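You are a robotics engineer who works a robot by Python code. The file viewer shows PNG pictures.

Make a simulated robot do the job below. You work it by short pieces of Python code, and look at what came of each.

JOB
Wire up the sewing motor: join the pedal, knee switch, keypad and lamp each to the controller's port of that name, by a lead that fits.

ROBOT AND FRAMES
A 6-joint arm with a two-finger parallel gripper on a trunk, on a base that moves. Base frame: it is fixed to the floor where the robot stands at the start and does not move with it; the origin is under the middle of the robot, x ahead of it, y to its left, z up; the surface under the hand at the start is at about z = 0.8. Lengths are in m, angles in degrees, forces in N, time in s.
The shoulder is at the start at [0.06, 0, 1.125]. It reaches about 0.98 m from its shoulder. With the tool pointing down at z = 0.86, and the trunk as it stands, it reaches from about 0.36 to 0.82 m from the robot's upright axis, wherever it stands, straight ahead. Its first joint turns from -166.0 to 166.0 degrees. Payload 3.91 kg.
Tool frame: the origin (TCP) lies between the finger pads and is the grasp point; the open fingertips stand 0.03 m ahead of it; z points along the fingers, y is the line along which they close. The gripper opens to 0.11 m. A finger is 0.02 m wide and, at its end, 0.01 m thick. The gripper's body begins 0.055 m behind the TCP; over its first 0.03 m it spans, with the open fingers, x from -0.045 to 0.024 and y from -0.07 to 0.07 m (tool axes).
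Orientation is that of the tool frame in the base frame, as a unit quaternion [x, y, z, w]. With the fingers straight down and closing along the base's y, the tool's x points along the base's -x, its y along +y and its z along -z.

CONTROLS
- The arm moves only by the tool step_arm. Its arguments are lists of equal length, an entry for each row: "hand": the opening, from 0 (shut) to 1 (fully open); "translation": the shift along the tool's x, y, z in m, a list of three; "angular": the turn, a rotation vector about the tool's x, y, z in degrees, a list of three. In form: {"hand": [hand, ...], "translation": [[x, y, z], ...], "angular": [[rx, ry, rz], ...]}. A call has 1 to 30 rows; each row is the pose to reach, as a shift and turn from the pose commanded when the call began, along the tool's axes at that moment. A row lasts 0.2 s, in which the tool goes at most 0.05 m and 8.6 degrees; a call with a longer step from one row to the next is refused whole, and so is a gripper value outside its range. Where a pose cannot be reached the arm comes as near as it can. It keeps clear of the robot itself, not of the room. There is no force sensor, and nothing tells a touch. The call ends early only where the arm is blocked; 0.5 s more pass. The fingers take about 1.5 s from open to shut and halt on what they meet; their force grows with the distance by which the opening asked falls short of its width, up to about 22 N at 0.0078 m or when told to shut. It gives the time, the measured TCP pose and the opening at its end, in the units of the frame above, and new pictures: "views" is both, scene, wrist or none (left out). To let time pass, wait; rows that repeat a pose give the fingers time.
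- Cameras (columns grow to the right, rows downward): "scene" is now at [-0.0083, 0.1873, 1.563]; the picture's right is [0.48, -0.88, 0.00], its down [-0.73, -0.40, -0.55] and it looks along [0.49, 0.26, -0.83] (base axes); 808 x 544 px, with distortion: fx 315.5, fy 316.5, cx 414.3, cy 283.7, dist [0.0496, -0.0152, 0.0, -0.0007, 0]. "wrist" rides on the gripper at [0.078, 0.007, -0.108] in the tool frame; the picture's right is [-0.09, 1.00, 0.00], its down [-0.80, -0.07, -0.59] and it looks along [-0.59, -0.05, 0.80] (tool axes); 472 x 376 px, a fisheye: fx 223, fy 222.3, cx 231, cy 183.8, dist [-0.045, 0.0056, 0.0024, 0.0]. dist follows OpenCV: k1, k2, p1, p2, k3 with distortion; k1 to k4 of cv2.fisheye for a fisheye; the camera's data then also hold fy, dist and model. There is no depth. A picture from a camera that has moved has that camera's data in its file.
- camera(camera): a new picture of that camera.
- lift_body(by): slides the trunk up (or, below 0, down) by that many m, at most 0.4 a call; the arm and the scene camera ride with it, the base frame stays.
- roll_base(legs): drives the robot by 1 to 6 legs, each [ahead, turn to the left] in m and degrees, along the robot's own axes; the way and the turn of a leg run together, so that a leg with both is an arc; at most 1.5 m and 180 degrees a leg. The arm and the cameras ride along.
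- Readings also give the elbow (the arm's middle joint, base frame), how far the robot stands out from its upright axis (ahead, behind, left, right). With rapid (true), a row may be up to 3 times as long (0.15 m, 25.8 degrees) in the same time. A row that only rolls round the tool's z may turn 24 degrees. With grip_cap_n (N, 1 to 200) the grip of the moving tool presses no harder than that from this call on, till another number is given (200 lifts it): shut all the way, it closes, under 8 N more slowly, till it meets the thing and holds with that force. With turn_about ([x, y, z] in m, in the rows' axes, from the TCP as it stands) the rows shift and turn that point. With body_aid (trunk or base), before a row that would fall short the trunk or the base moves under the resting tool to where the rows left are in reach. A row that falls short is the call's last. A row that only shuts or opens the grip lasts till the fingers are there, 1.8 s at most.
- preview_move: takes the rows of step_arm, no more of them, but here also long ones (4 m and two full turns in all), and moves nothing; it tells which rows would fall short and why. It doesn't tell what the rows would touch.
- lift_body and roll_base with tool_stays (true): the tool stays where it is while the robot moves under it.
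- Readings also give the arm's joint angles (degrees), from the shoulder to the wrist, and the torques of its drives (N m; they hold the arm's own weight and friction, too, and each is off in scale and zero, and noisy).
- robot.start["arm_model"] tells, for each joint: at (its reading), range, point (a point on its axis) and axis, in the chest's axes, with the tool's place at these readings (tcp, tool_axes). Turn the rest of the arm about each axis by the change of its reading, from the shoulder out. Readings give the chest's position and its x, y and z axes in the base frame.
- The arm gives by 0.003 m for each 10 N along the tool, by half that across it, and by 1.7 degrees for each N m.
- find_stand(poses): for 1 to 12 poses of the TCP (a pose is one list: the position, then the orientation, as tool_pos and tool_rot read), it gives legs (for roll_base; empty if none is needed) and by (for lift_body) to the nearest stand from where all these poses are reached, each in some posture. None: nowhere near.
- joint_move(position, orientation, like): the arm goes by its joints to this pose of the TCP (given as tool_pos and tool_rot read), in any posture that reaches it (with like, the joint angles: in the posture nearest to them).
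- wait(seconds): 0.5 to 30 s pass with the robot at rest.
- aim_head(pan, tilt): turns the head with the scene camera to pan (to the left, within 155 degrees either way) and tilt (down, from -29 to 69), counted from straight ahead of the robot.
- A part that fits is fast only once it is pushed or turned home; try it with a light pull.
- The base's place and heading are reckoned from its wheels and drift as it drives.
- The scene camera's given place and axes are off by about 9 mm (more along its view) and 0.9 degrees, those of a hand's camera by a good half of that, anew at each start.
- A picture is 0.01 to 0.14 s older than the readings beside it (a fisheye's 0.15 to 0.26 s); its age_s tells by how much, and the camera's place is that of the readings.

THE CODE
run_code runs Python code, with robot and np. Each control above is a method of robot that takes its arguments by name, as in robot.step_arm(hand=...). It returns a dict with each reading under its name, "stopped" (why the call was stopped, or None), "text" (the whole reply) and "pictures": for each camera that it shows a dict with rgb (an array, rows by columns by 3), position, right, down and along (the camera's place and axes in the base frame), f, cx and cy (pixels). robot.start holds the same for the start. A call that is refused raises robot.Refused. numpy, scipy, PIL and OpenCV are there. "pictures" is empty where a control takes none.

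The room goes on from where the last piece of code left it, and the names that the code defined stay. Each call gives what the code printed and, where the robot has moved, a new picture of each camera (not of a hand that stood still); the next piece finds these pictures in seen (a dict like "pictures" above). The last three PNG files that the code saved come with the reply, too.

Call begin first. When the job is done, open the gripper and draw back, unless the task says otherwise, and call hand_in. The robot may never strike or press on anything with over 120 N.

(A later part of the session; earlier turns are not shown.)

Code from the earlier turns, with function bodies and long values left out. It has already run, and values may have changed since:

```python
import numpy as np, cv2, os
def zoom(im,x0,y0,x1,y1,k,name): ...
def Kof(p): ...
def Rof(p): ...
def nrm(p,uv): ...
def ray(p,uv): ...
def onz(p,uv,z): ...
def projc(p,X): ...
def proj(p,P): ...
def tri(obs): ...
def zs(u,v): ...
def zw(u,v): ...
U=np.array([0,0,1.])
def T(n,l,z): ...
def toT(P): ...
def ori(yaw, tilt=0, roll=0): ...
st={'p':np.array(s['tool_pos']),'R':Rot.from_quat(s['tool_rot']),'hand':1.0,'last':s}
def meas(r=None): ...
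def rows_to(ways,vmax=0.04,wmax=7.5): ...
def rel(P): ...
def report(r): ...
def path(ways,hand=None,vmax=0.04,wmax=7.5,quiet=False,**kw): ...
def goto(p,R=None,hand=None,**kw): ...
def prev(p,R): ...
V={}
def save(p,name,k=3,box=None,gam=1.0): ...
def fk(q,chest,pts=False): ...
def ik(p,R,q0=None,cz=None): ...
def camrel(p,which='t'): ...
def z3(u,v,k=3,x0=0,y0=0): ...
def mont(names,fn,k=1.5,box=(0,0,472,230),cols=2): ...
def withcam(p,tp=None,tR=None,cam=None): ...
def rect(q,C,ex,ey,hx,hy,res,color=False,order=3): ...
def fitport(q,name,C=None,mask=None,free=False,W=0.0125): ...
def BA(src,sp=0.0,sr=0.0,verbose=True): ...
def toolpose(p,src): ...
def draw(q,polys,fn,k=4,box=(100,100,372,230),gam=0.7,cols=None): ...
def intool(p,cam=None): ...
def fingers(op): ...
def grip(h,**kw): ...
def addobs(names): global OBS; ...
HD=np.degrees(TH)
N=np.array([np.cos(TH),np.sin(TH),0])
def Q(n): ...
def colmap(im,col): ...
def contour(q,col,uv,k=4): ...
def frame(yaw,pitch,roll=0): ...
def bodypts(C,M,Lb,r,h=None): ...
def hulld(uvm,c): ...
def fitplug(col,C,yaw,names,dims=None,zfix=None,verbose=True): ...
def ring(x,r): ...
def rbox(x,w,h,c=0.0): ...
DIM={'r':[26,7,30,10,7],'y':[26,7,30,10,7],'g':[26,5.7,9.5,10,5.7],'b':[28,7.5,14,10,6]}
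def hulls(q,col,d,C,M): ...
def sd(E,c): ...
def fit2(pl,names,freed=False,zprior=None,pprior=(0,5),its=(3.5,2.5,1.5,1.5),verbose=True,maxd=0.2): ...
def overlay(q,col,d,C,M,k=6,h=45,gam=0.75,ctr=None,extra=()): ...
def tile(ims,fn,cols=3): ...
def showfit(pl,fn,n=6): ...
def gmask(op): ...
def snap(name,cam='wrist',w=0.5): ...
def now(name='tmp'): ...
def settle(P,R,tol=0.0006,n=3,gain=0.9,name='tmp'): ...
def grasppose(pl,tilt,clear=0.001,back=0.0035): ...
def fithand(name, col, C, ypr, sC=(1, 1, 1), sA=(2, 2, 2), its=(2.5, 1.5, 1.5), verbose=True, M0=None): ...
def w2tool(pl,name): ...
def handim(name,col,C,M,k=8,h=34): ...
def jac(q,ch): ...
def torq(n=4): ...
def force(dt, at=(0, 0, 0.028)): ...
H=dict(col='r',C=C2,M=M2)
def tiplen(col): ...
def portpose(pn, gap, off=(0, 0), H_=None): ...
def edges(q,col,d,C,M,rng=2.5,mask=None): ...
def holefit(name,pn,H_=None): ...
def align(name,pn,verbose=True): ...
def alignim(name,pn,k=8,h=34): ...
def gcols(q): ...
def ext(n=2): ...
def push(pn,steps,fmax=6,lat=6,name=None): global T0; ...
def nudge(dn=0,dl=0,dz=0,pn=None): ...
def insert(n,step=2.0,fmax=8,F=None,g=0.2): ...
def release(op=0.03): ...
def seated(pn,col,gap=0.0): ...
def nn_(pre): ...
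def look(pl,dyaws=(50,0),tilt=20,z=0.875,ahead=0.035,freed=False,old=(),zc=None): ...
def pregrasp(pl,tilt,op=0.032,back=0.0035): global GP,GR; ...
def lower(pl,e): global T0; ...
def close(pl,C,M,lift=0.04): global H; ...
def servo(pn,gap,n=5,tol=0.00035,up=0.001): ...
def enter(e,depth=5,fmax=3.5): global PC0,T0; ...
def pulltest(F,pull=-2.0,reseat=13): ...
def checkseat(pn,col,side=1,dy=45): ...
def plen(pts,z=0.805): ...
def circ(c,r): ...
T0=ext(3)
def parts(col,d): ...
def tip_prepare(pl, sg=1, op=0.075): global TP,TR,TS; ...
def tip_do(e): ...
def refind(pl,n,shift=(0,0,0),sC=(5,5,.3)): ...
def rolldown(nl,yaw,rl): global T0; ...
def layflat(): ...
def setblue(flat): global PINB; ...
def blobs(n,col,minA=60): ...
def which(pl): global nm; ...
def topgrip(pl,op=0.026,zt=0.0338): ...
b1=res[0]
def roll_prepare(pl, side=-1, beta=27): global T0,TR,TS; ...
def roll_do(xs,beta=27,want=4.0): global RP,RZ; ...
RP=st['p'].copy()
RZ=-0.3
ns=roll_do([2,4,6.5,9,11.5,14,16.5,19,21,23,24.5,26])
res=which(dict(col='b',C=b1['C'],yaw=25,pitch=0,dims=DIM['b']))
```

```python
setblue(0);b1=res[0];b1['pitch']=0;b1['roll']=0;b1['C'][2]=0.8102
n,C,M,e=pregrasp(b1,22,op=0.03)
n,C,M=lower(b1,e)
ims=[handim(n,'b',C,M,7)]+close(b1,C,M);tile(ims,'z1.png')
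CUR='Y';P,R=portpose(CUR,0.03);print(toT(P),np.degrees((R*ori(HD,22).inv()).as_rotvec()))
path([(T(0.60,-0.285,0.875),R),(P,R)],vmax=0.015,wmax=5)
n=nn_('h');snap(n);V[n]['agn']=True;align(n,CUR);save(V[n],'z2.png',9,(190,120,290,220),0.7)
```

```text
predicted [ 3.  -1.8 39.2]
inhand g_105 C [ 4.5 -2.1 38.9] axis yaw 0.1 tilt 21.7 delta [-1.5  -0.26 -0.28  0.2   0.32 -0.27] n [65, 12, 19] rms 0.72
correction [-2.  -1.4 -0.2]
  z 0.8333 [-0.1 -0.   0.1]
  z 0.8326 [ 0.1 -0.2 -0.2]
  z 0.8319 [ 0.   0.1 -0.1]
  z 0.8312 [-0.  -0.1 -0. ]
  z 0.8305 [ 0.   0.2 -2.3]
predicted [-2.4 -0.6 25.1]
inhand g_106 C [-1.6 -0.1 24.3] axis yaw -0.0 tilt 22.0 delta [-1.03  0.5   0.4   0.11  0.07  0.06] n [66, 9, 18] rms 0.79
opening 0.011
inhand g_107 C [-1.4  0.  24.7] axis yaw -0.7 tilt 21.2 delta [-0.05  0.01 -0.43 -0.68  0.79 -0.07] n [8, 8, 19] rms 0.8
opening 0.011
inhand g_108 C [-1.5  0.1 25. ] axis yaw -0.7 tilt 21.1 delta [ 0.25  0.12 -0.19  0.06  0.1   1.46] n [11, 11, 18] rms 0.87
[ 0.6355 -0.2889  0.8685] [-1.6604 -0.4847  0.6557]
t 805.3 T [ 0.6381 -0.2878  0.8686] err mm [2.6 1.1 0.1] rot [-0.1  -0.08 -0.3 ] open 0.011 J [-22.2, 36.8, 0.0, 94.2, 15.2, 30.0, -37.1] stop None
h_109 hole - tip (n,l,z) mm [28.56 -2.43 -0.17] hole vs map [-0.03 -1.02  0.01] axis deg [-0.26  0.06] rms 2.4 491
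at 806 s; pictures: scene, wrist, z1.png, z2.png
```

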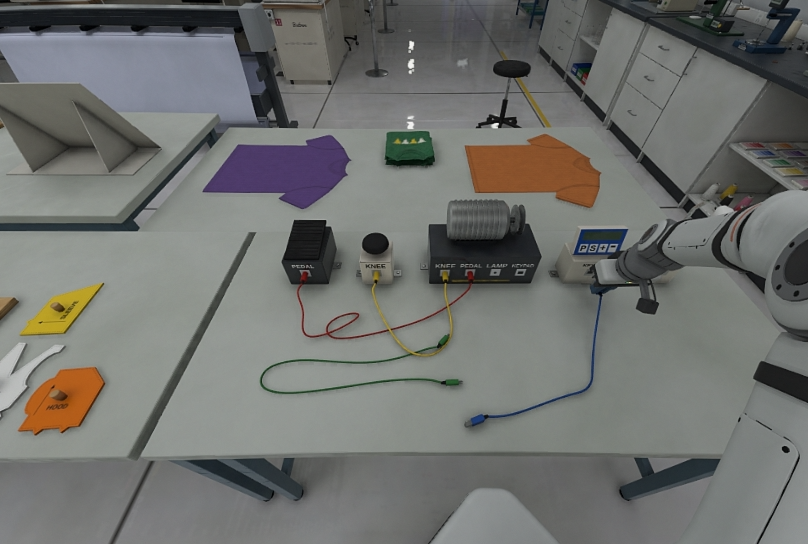

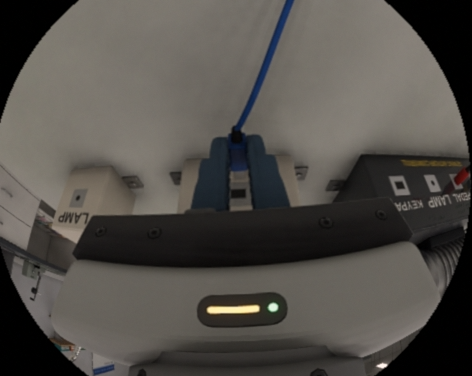

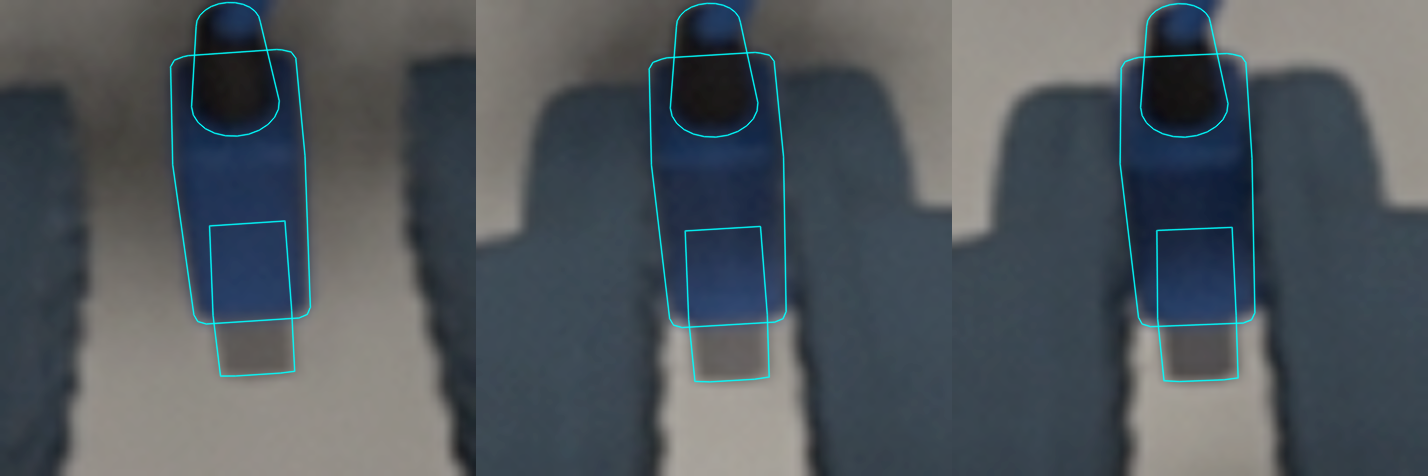

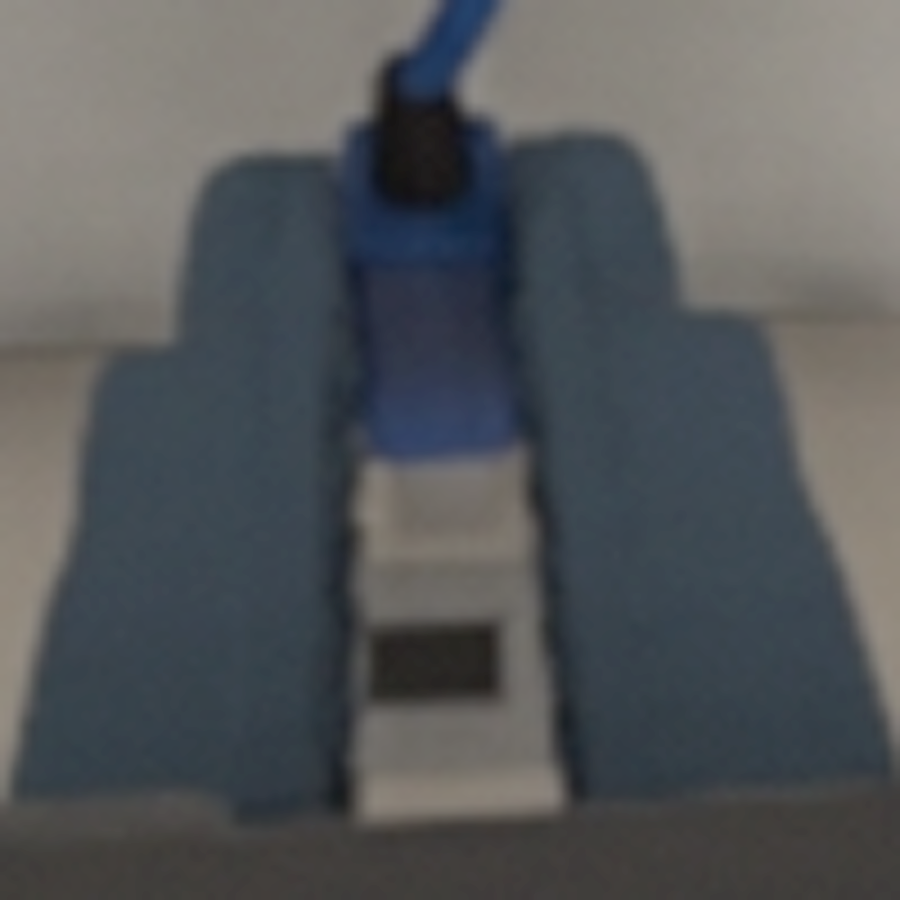

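```python
def cleanH(tilt=None,yaw=0.0):
    M=H['M'];t=np.degrees(np.arctan2(M[2,0],-M[0,0])) if tilt is None else tilt
    H['M']=ori(0,t).inv().as_matrix()@frame(yaw,0)
cleanH(21.7,-0.3);P,R=portpose(CUR,0.028);goto(st['p'],R,quiet=True)
n,e=servo(CUR,0.012,up=0.0012)
F=enter(e,depth=4,fmax=3.0)
n2=nn_('h');snap(n2);tile([alignim(n,CUR,7,46),alignim(n2,CUR,7,46)],'z1.png',2)
```

```text
h_110 hole - tip (n,l,z) mm [28.18 -2.5  -0.91] hole vs map [0.21 0.23 0.36] axis deg [0.16 0.02] rms 2.9 491
h_110 hole - tip (n,l,z) mm [11.55  0.33 -0.97] hole vs map [-0.35  0.74 -0.54] axis deg [ 0.11 -0.03] rms 2.9 339
h_110 hole - tip (n,l,z) mm [11.32 -0.53 -1.4 ] hole vs map [0.21 0.6  0.31] axis deg [0.17 0.02] rms 2.5 304
h_110 hole - tip (n,l,z) mm [12.23 -0.48 -1.18] hole vs map [0.01 0.43 0.01] axis deg [ 0.12 -0.05] rms 2.6 327
h_110 hole - tip (n,l,z) mm [12.43  0.7  -1.13] hole vs map [-0.02  0.95 -0.04] axis deg [ 0.14 -0.01] rms 2.1 331
cmd [7.4 0.  0. ] tip-port [-4.5 -0.7  1.6] F [-0.2 -0.   0.3]
cmd [10.4  0.   0. ] tip-port [-1.8  0.   0.5] F [-0.   0.   0.1]
cmd [11.7  0.   0. ] tip-port [-0.2  0.2  1.4] F [ 0.1 -0.1  0. ]
cmd [12.9  0.   0. ] tip-port [-0.4 -0.3  0.2] F [ 2.8 -0.1 -0.6]
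cmd [14.2  0.   0. ] tip-port [ 0.1 -0.4  0.6] F [ 5.4  1.3 -0.7]
at 822 s; pictures: scene, wrist, z1.png
```

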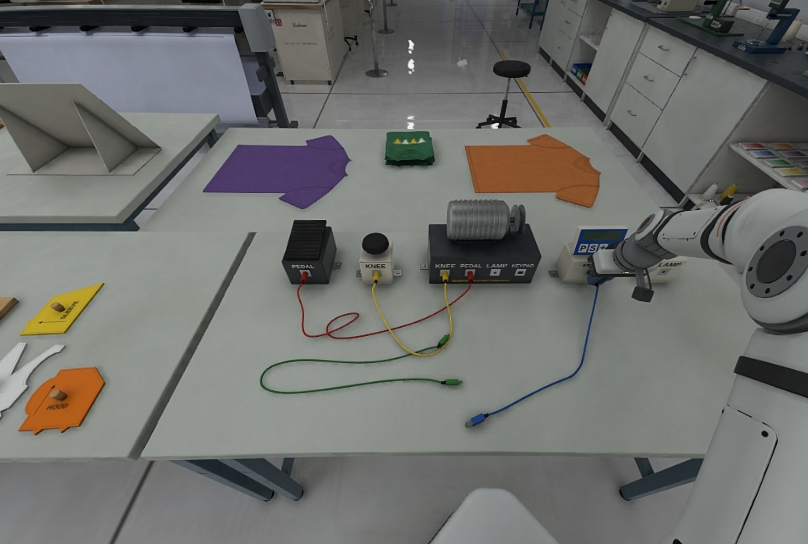

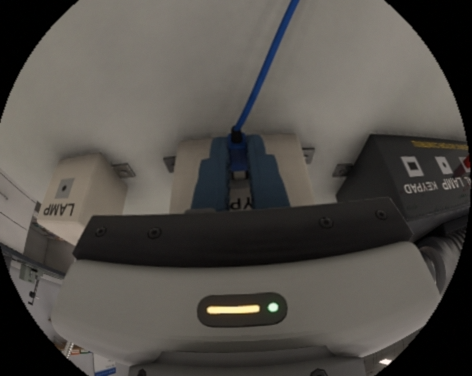

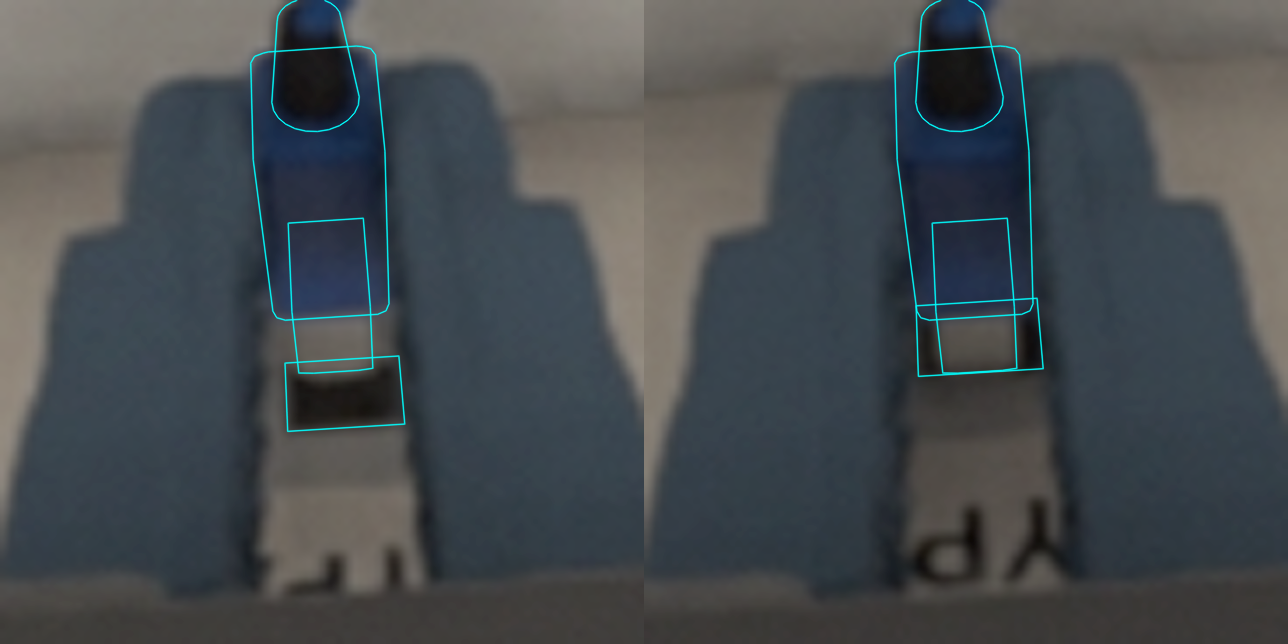

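```python
nudge(-0.5,0,0.5)
for i in range(3): F=nudge(0,0,0.6)
if F[0]>1.5: nudge(-8,0,0)
```

```text
cmd [13.7  0.   0.5] tip-port [0.7 0.3 1.4] F [ 5.6 -0.3  0.5]
cmd [13.7  0.   1.1] tip-port [0.7 0.2 1.7] F [ 5.5 -0.2  0.6]
cmd [13.7  0.   1.7] tip-port [-0.1  0.1  1. ] F [ 5.6 -0.2  1.6]
cmd [13.7  0.   2.3] tip-port [-0.1 -0.4  1.3] F [ 5.5 -0.2  2.3]
cmd [5.7 0.  2.3] tip-port [-6.6 -0.5  2.2] F [ 0.1 -0.  -0.1]
at 830 s; pictures: scene, wrist
```

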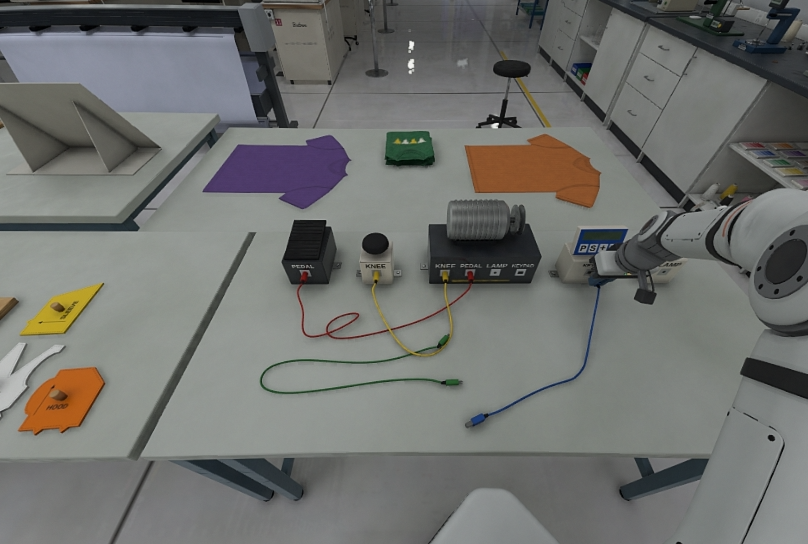

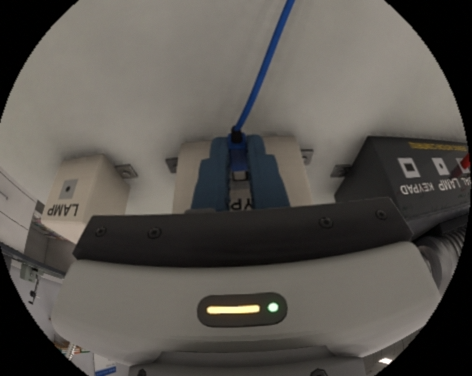

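```python
def putdown(nl,yaw,tilt=22,op=0.028):
    global T0
    R=ori(yaw,tilt);P=T(nl[0],nl[1],0.8)-R.apply(H['C']);P[2]=0.86
    goto(P,R,vmax=0.015,wmax=5,quiet=True);P[2]=0.7996+0.03*np.cos(np.radians(tilt))+0.01*np.sin(np.radians(tilt))+0.004;goto(P,R,vmax=0.008,quiet=True);T0=ext(3)
    for i in range(10):
        goto(st['p']-U*0.0008,quiet=True);F=force(ext(2)-T0)
        if F[2]<-1.0: break
    print('down at',st['p'][2].round(4),F.round(1));a,Ra=now();c=a+Ra.apply(H['C'])
    goto(st['p']+U*0.0007,quiet=True);grip(op/0.11);goto(st['p']+U*0.045,vmax=0.012,quiet=True)
    return c
goto(st['p']-N*0.03,vmax=0.01,quiet=True)
c=putdown((0.57,-0.28),35)
res=which(dict(col='b',C=c,yaw=35,pitch=0,dims=DIM['b']))
setblue(0);b1=res[0];b1['pitch']=0;b1['roll']=0
def roll_prepare(pl,side=-1,beta=22,xc=0.0075):
    global TR,TS,T0,RP,RY,RC
    TS=frame(pl['yaw'],0)[:,1]*side;RY=pl['yaw']-side*90;TR=ori(RY,beta)
    c1=pl['C']+TS*0.006+U*0.0075;P=c1-TR.apply([xc,0,0.028])
    print(ik(P,TR,[-20,40,0,95,25*-side,50,100*side]))
    goto(P+U*0.05,TR,hand=0,quiet=True);grip(0);goto(P+U*0.014,vmax=0.012,quiet=True);n=nn_('t');snap(n)
    C,M=w2tool(pl,n);print((C*1e3).round(1));C,M=fithand(n,'b',C,M,(1.5,1.5,.5),(1,.2,.5),its=(3.5,2.5,1.5,1.5))
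    e=TR.apply(C-TR.inv().apply(pl['C']-st['p']))*[1,1,.5];print('corr',(toT(e)*1e3).round(1))
    im=handim(n,'b',C,M,7,40)
    goto(P+e+U*0.002,vmax=0.004,quiet=True);T0=ext(3)
    for i in range(10):
        goto(st['p']-U*0.0007,quiet=True);F=force(ext(2)-T0)
        if F[2]<-3.0: break
    print((st['p'][2]-P[2]).round(4),F.round(1))
    n=nn_('t');snap(n);C,M=w2tool(pl,n);C,M=fithand(n,'b',C,M,(1.5,1.5,.5),(1,.2,5),its=(3.5,2.5,1.5,1.5))
    RC=(C+TR.inv().apply(TS*0.006+U*0.0075))[0];print('contact x',RC)
    RP=st['p'].copy()
    return [im,handim(n,'b',C,M,7,40)]
tile(roll_prepare(b1),'z1.png',2)
```

```text
down at 0.8312 [-0.  -0.1 -1.7]
b [ 0.5728 -0.2769  0.81  ] ypr [35.1 -0.2 -0.5] dims [24.5   5.75 13.6  10.    7.2 ] rms 0.73 ['v_112', 'v_113'] shift 0.6
b [ 0.5736 -0.2773  0.8083] ypr [36.8  3.  -0.1] dims [24.5   6.38 13.6  10.    5.75] rms 5.59 ['v_112', 'v_113'] shift 0.8
(array([ -15.,   43.,    0.,   88.,   24.,   60., -124.]), np.float64(0.0))
[13.1  0.1 50.8]
inhand t_114 C [13.8  0.4 50.5] axis yaw -89.4 tilt 0.2 delta [-0.32 -0.75 -0.    0.38  0.12  1.17] n [64, 25, 38] rms 0.93
corr [-1.1 -3.3 -0.9]
-0.0031 [ 0.5  0.  -3.1]
inhand t_115 C [ 5.   1.1 37.2] axis yaw -88.9 tilt 11.7 delta [-0.73 -2.62 -0.78  0.89  0.06 -4.81] n [38, 26, 31] rms 0.71
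contact x 0.007770434427162375
at 869 s; pictures: scene, wrist, z0.png, z1.png
```

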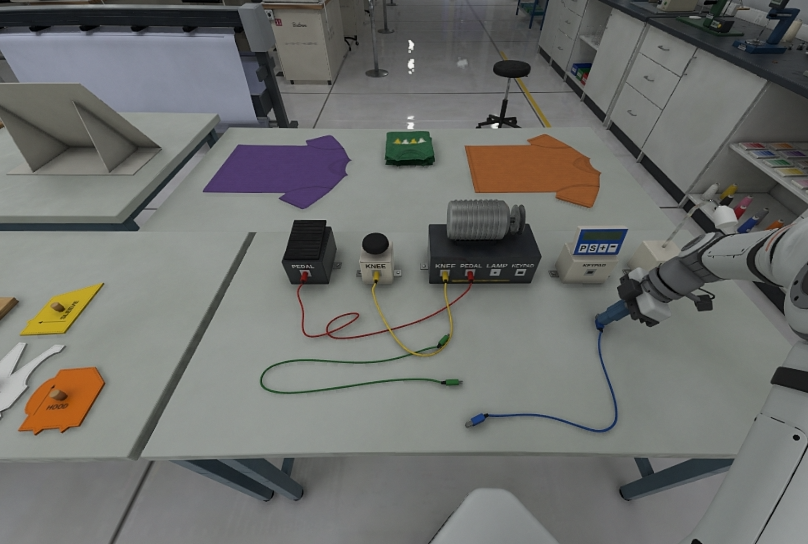

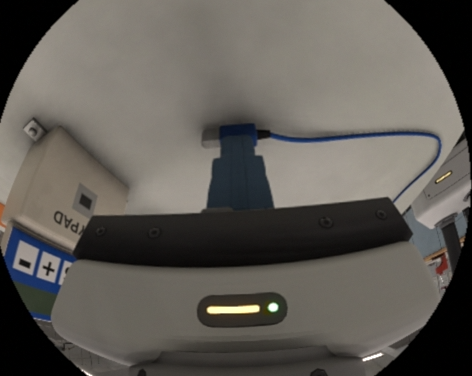

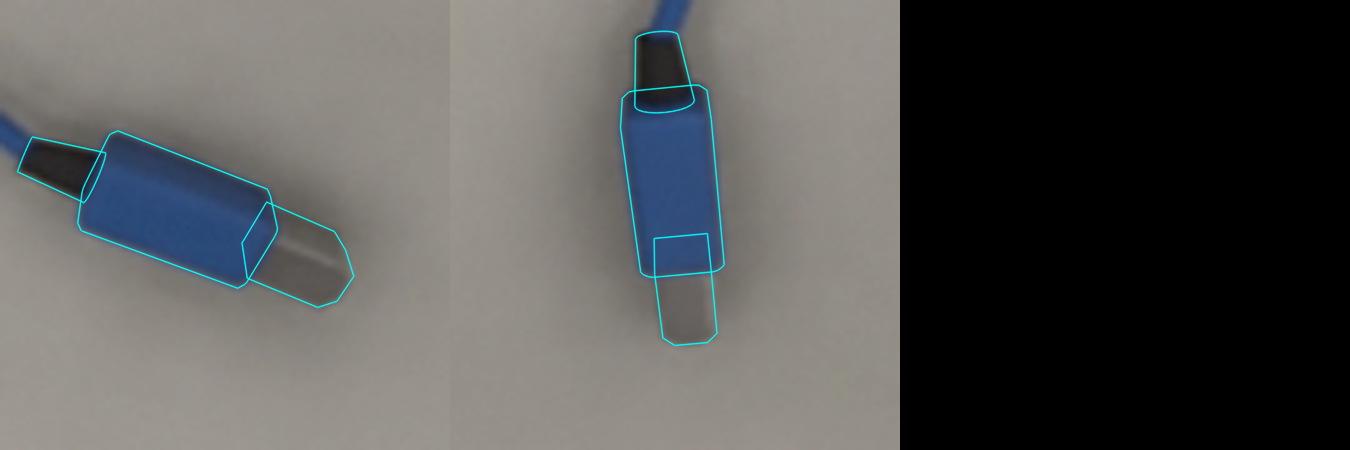

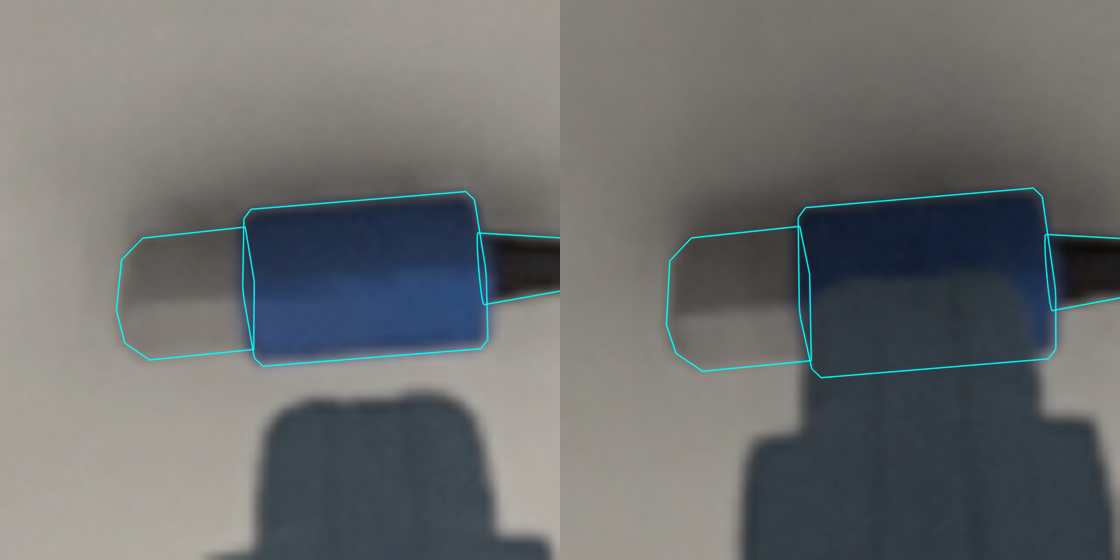

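```python
def roll2(seq,beta=22,want=3.5):
    global RZ
    b=np.radians(beta);ph=np.arctan(12/15);ns=[]
    piv=RP+TR.apply([RC,0,0.030])-U*0.015   # pivot edge, in commanded terms
    for th,tl in seq:
        t=np.radians(th);R=ori(RY,tl)
        if th<=beta: c=piv+0.015*(TS*np.sin(t)+U*np.cos(t));xc=RC
        else: c=piv+0.0192*(TS*np.sin(t-ph)+U*np.cos(t-ph));xc=RC-0.012
        goto(c-R.apply([xc,0,0.030])+U*RZ*1e-3,R,vmax=0.0015,wmax=2,quiet=True);F=force(ext(2)-T0)
        n=nn_('t');snap(n,w=0);ns.append(n);print(th,tl,round(RZ,1),F.round(1))
        RZ+=np.clip((-F[2]-want)*0.15,-0.5,0.8)
        if F[2]<-12: break
    return ns
RZ=-0.2
ns=roll2([(8,22),(15,22),(22,22),(30,22),(38,22),(41,16),(42,10),(43,4),(44,-3),(50,-5),(56,-5),(62,-5),(68,-5),(75,-5),(82,-5),(88,-5)])
mont(ns,'z1.png',4,(190,105,280,175),4)
```

```text
8 22 -0.2 [ 1.3  0.8 -4.6]
15 22 -0.0 [ 0.7  0.8 -2.8]
22 22 -0.1 [ 0.4 -0.9 -3.4]
30 22 -0.2 [ 0.   0.1 -0. ]
38 22 -0.7 [ 0.   0.1 -0.1]
41 16 -1.2 [ 0.1  0.1 -0.2]
42 10 -1.7 [-0.   0.  -0.2]
43 4 -2.2 [ 0.1  0.  -0.8]
44 -3 -2.6 [ 0.3 -0.1 -1.5]
50 -5 -2.9 [ 0.9 -1.1 -4. ]
56 -5 -2.8 [ 1.1 -0.8 -5.3]
62 -5 -2.5 [ 0.6  0.4 -4.8]
68 -5 -2.3 [-0.5  1.5 -5.9]
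75 -5 -2.0 [ 1.   2.1 -5.6]
82 -5 -1.7 [-0.2 -0.1  0.1]
88 -5 -2.2 [-0.1 -0.1  0. ]
at 898 s; pictures: scene, wrist, z1.png
```

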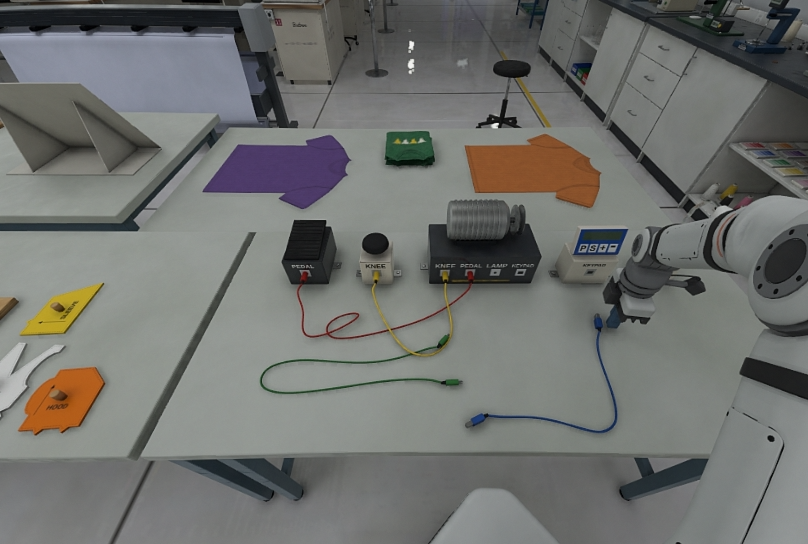

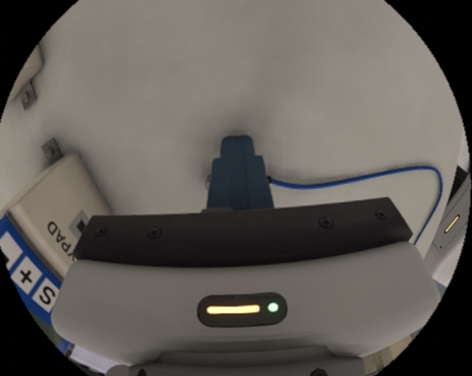

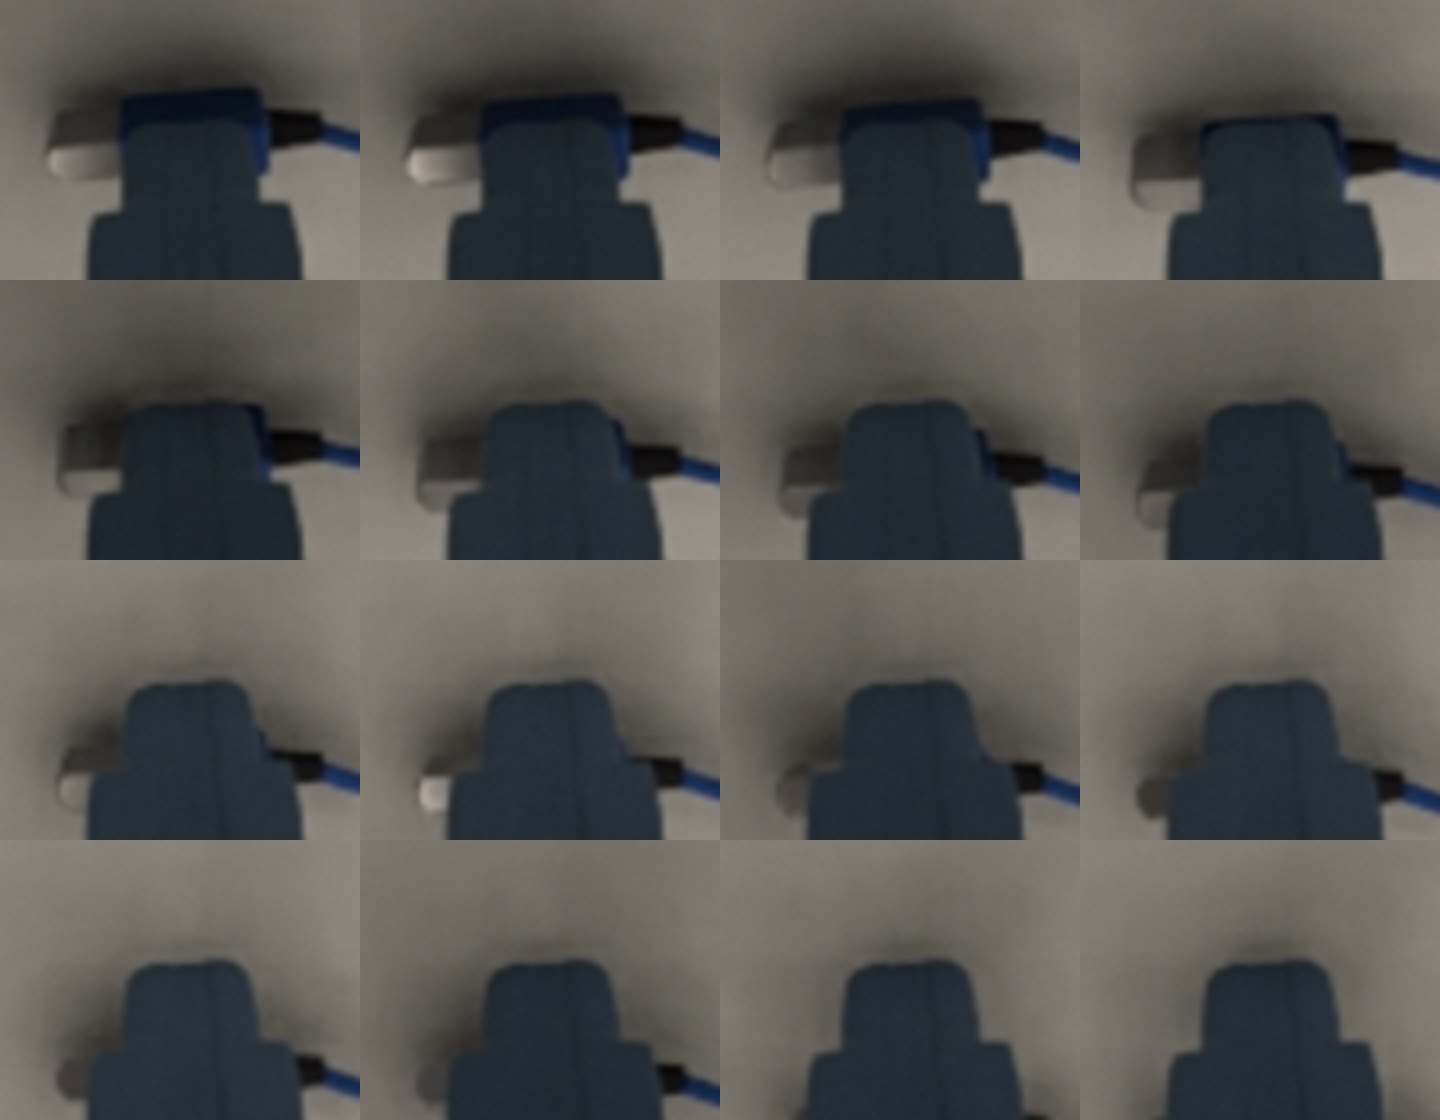

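```python
goto(st['p']+U*0.045+TS*0.003,vmax=0.01,quiet=True)
res=which(dict(col='b',C=b1['C'],yaw=35,pitch=0,dims=DIM['b']))
```

```text
b [ 0.5731 -0.2754  0.8101] ypr [33.7 -0.5 -0.3] dims [24.5   5.75 13.6  10.    7.2 ] rms 0.8 ['v_132', 'v_133'] shift 0.9
b [ 0.5737 -0.2756  0.8084] ypr [35.6  2.8  1.3] dims [24.5   6.28 13.6  10.    5.75] rms 6.22 ['v_132', 'v_133'] shift 0.8
at 910 s; pictures: scene, wrist, z0.png, z1.png
```

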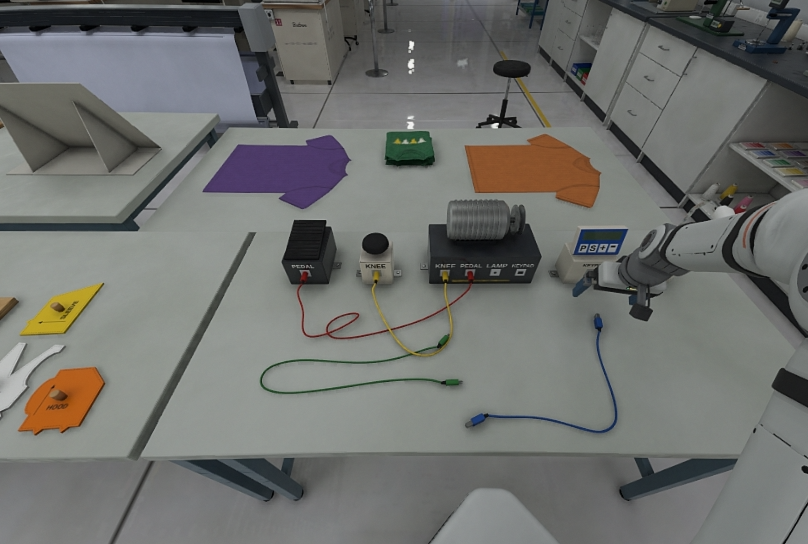

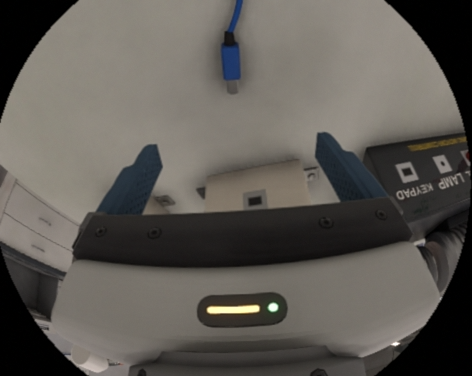

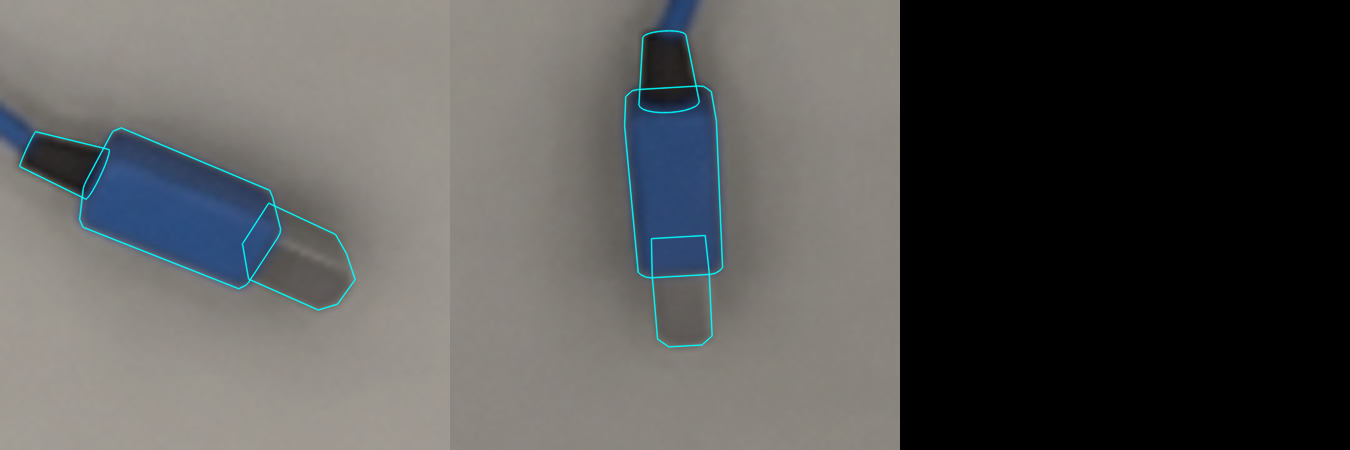

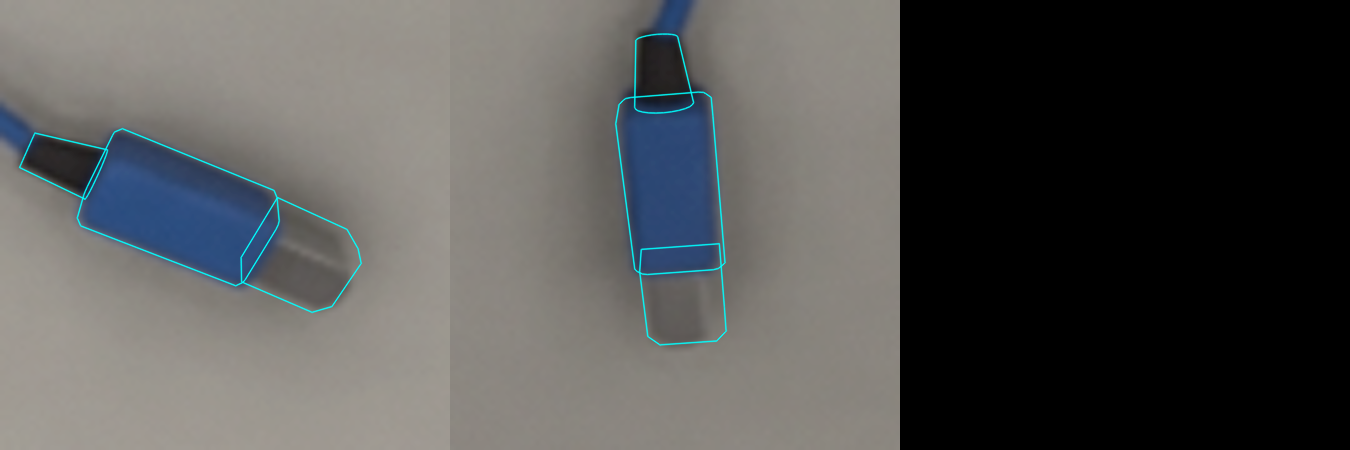

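```python
setblue(0);b1=res[0];b1['pitch']=0;b1['roll']=0
def edge_prepare(pl,side=-1,rho=22,op=0.0175,a=0.005):
    global TR,TS,T0,RP,RA,EC,EM
    TS=frame(pl['yaw'],0)[:,1]*side;TR=ori(pl['yaw'],0,rho*side)
    B=np.array([0,side*(op/2+0.0002),0.0282]);ct=TS*(0.006-a)+U*0.0075
    P=pl['C']+ct-TR.apply(B);print(ik(P,TR))
    goto(P+U*0.04,TR,hand=0.03/0.11,quiet=True);grip(op/0.11);goto(P+U*0.012,vmax=0.012,quiet=True)
    for h in (0.004,0.002,0.0015):
        n=nn_('t');snap(n);C,M=w2tool(pl,n);C,M=fithand(n,'b',C,M,(1.5,1.5,.5),(1,.2,.5),its=(3.5,2.5,1.5,1.5))
        e=TR.apply(C-B)+ct;print('edge to target (along, lean, up)',np.round([e@frame(pl['yaw'],0)[:,0]*1e3,e@TS*1e3,e[2]*1e3],1))
        goto(st['p']+e*[.8,.8,1]+U*h,vmax=0.004,quiet=True)
    im=handim(n,'b',C,M,7,40);T0=ext(3)
    for i in range(12):
        goto(st['p']-U*0.0006,quiet=True);F=force(ext(2)-T0)
        if F[2]<-3.5: break
    print(i,F.round(1))
    n=nn_('t');snap(n);C,M=w2tool(pl,n);C,M=fithand(n,'b',C,M,(1.5,1.5,.5),(1,.2,2),its=(3.5,2.5,1.5,1.5));EC,EM=C,M
    e=TR.apply(C-B)+ct;RA=a*1e3+e@TS*1e3;print('contact a',RA,'dz',e[2]*1e3);RP=st['p'].copy()
    return [im,handim(n,'b',C,M,7,40)]
tile(edge_prepare(b1),'z1.png',2)
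```

```text
(array([-33.,  39.,   0.,  96., -30.,  49.,  20.]), np.float64(0.0))
inhand t_134 C [ 0.9 -1.4 47.6] axis yaw 0.1 tilt -0.2 delta [-0.27  1.18 -0.4   0.13  0.07 -0.85] n [58, 17, 24] rms 0.74
edge to target (along, lean, up) [ -0.9   1.3 -13.3]
inhand t_135 C [ 0.9 -3.3 37.8] axis yaw 0.2 tilt -0.2 delta [ 0.35  1.41 -0.14  0.2   0.01 -0.19] n [30, 19, 20] rms 0.69
edge to target (along, lean, up) [-0.9 -0.7 -3.5]
inhand t_136 C [ 0.2 -4.8 38. ] axis yaw 0.2 tilt -0.2 delta [ 0.75  1.01 -1.49  0.16  0.03 -0.39] n [38, 22, 18] rms 0.97
edge to target (along, lean, up) [-0.2  0.8 -3.2]
4 [ 0.2  0.3 -5.2]
inhand t_137 C [-0.2 -5.4 33.7] axis yaw -0.2 tilt 0.1 delta [-0.74  1.38 -0.02 -0.2   0.09 -1.17] n [29, 18, 16] rms 0.73
contact a 4.770358164556878 dz 1.0632391466428226
at 925 s; pictures: scene, wrist, z1.png
```

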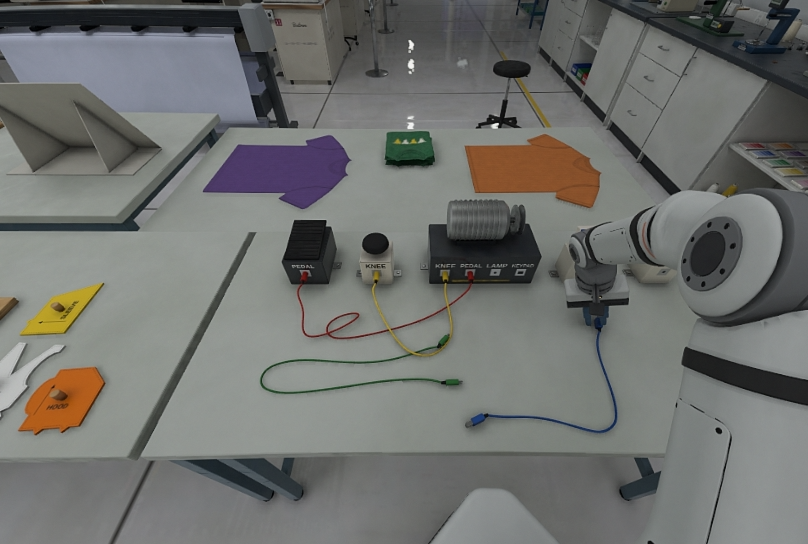

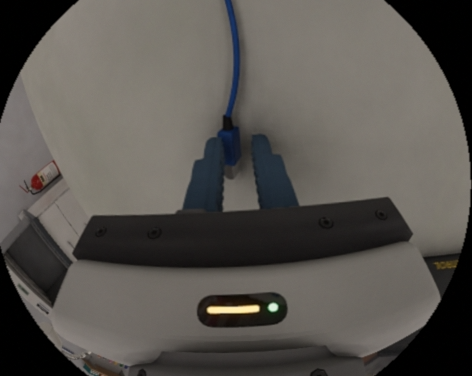

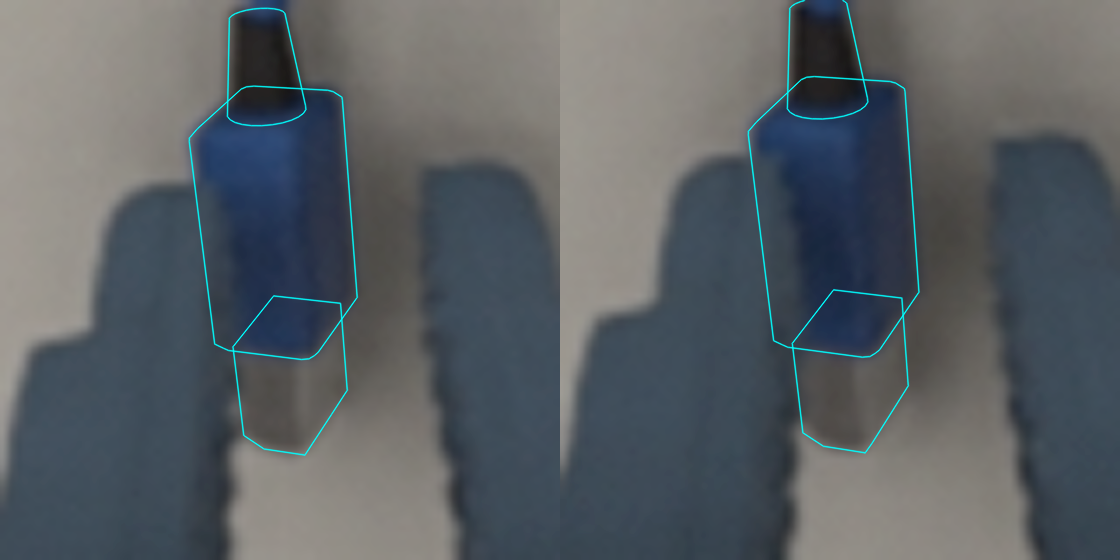

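```python
def edge_roll(ths,want=4.5,reg=True):
    global RZ
    ns=[]
    for th in ths:
        t=np.radians(th);dx=15*np.sin(t)-RA*np.cos(t)+RA;dz=15*np.cos(t)+RA*np.sin(t)-15
        goto(RP+TS*dx*1e-3+U*(dz+RZ)*1e-3,vmax=0.0012,quiet=True);F=force(ext(2)-T0)
        n=nn_('t');snap(n,w=0);ns.append(n);print(th,round(RZ,1),F.round(1))
        if F[2]>-0.8 or F[2]<-12: break
        if reg: RZ+=np.clip((-F[2]-want)*0.12,-0.4,0.6)
    return ns
RZ=0;RA=4.6
ns=edge_roll([6,12,18,24,30,35,39]);mont(ns,'z1.png',5,(200,105,270,190),4)
```

```text
6 0 [ 0.2 -1.3 -3.8]
12 -0.1 [-0.9 -0.6 -3.9]
18 -0.2 [-0.8  0.1 -3.6]
24 -0.3 [ 0.8  0.5 -4.2]
30 -0.3 [ 0.6  0.5 -2.6]
35 -0.5 [ 0.3  1.2 -3.3]
39 -0.7 [ 0.6  0.8 -3.2]
at 936 s; pictures: scene, wrist, z1.png
```

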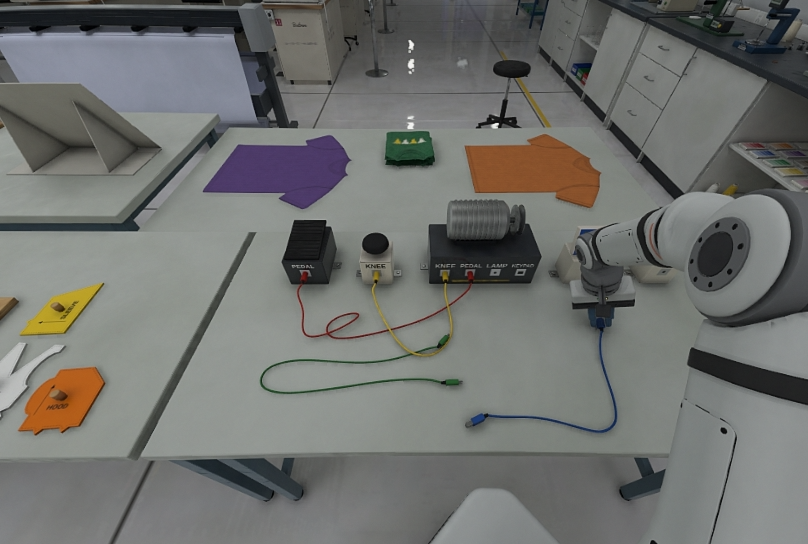

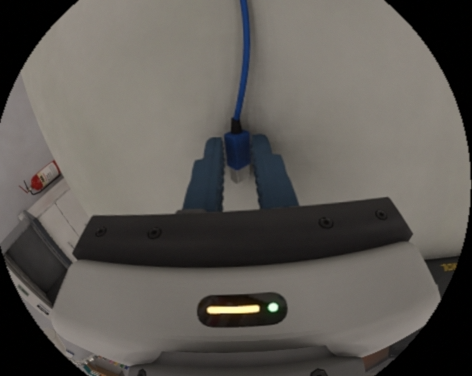

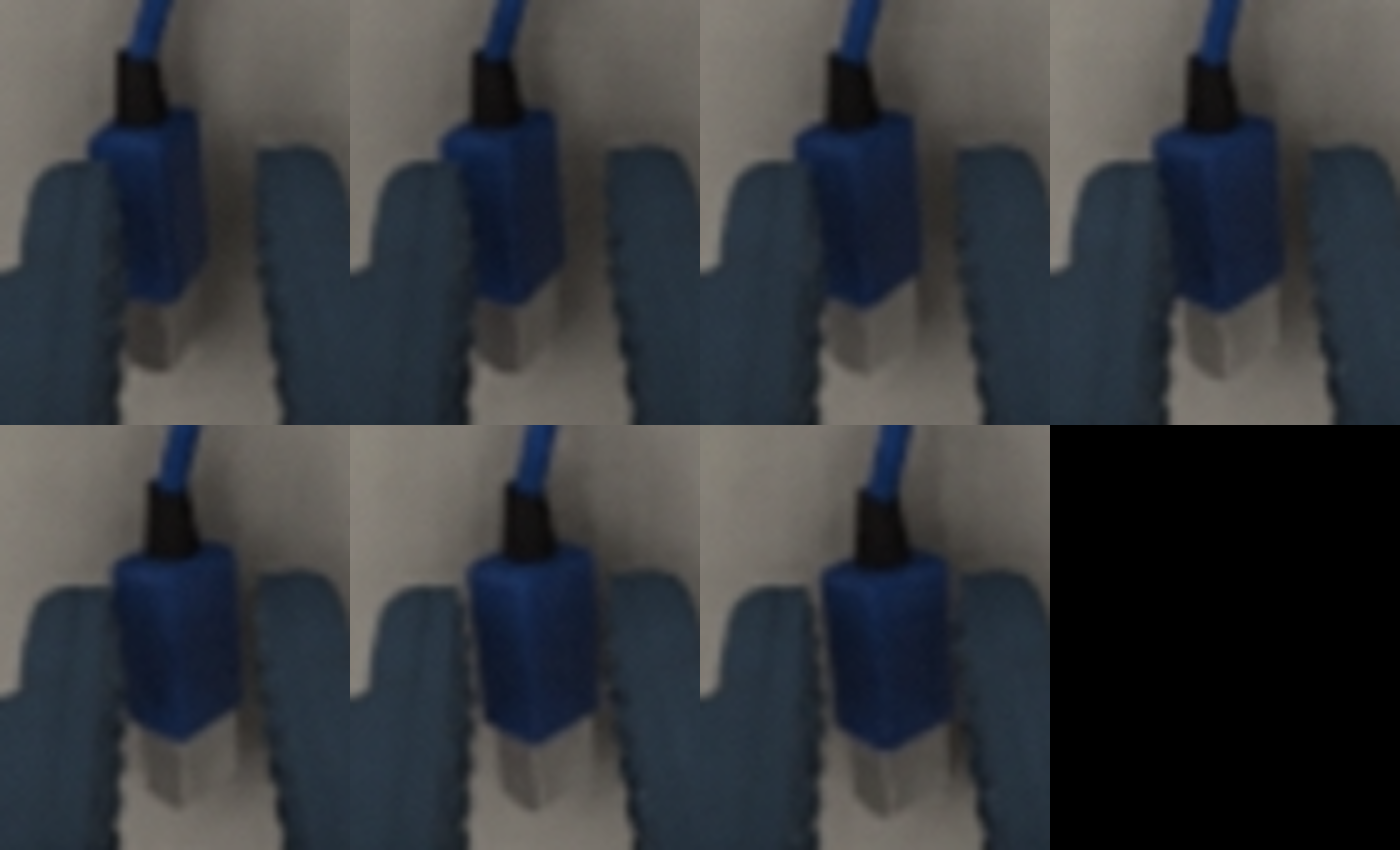

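```python
def rollfit(n,C0,M0,th0,side=-1):
    best=None
    C,M=fithand(n,'b',C0,M0@frame(0,0,-side*th0),(1,3,1.0),(2,.5,10),its=(3.5,2.5,1.5,1.5),verbose=False)
    Mw=st['R'].as_matrix()@M;th=np.degrees(np.arctan2(Mw[:,2]@TS,Mw[2,2]))
    cs={k:(C+M@np.array([0,y*side,z])*1e-3)[1:]*1e3 for k,(y,z) in dict(pivot=(6,-7.5),c1=(6,7.5),c2=(-6,7.5),back=(-6,-7.5)).items()}
    print(n,'theta',round(th,1),'C',(C*1e3).round(1),{k:v.round(1).tolist() for k,v in cs.items()})
    return C,M,th
ims=[]
for n,th,y in zip(ns[2:],[18,24,30,35,39],[-2.8,-1.8,-1,-.3,0]):
    C,M,t_=rollfit(n,np.array([0,y*1e-3,0.033]),EM,th-3);ims.append(handim(n,'b',C,M,7))
tile(ims,'z1.png')
```

```text
t_140 theta 9.4 C [-0.5 -3.7 33.6] {'pivot': [-4.9, 43.1], 'c1': [-12.7, 30.3], 'c2': [-2.5, 24.1], 'back': [5.3, 36.9]}
t_141 theta 14.5 C [-0.4 -2.3 32. ] {'pivot': [-2.7, 41.6], 'c1': [-11.6, 29.6], 'c2': [-2.0, 22.4], 'back': [6.9, 34.5]}
t_142 theta 15.4 C [-0.9 -1.1 32.2] {'pivot': [-1.4, 41.8], 'c1': [-10.5, 29.9], 'c2': [-0.9, 22.6], 'back': [8.2, 34.5]}
t_143 theta 20.7 C [-1.1 -0.3 31.6] {'pivot': [0.4, 41.2], 'c1': [-9.8, 30.2], 'c2': [-1.0, 22.0], 'back': [9.2, 33.1]}
t_144 theta 18.8 C [-2.3  0.1 32.3] {'pivot': [0.5, 41.9], 'c1': [-9.3, 30.5], 'c2': [-0.2, 22.7], 'back': [9.6, 34.1]}
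at 936 s; pictures: z1.png
```

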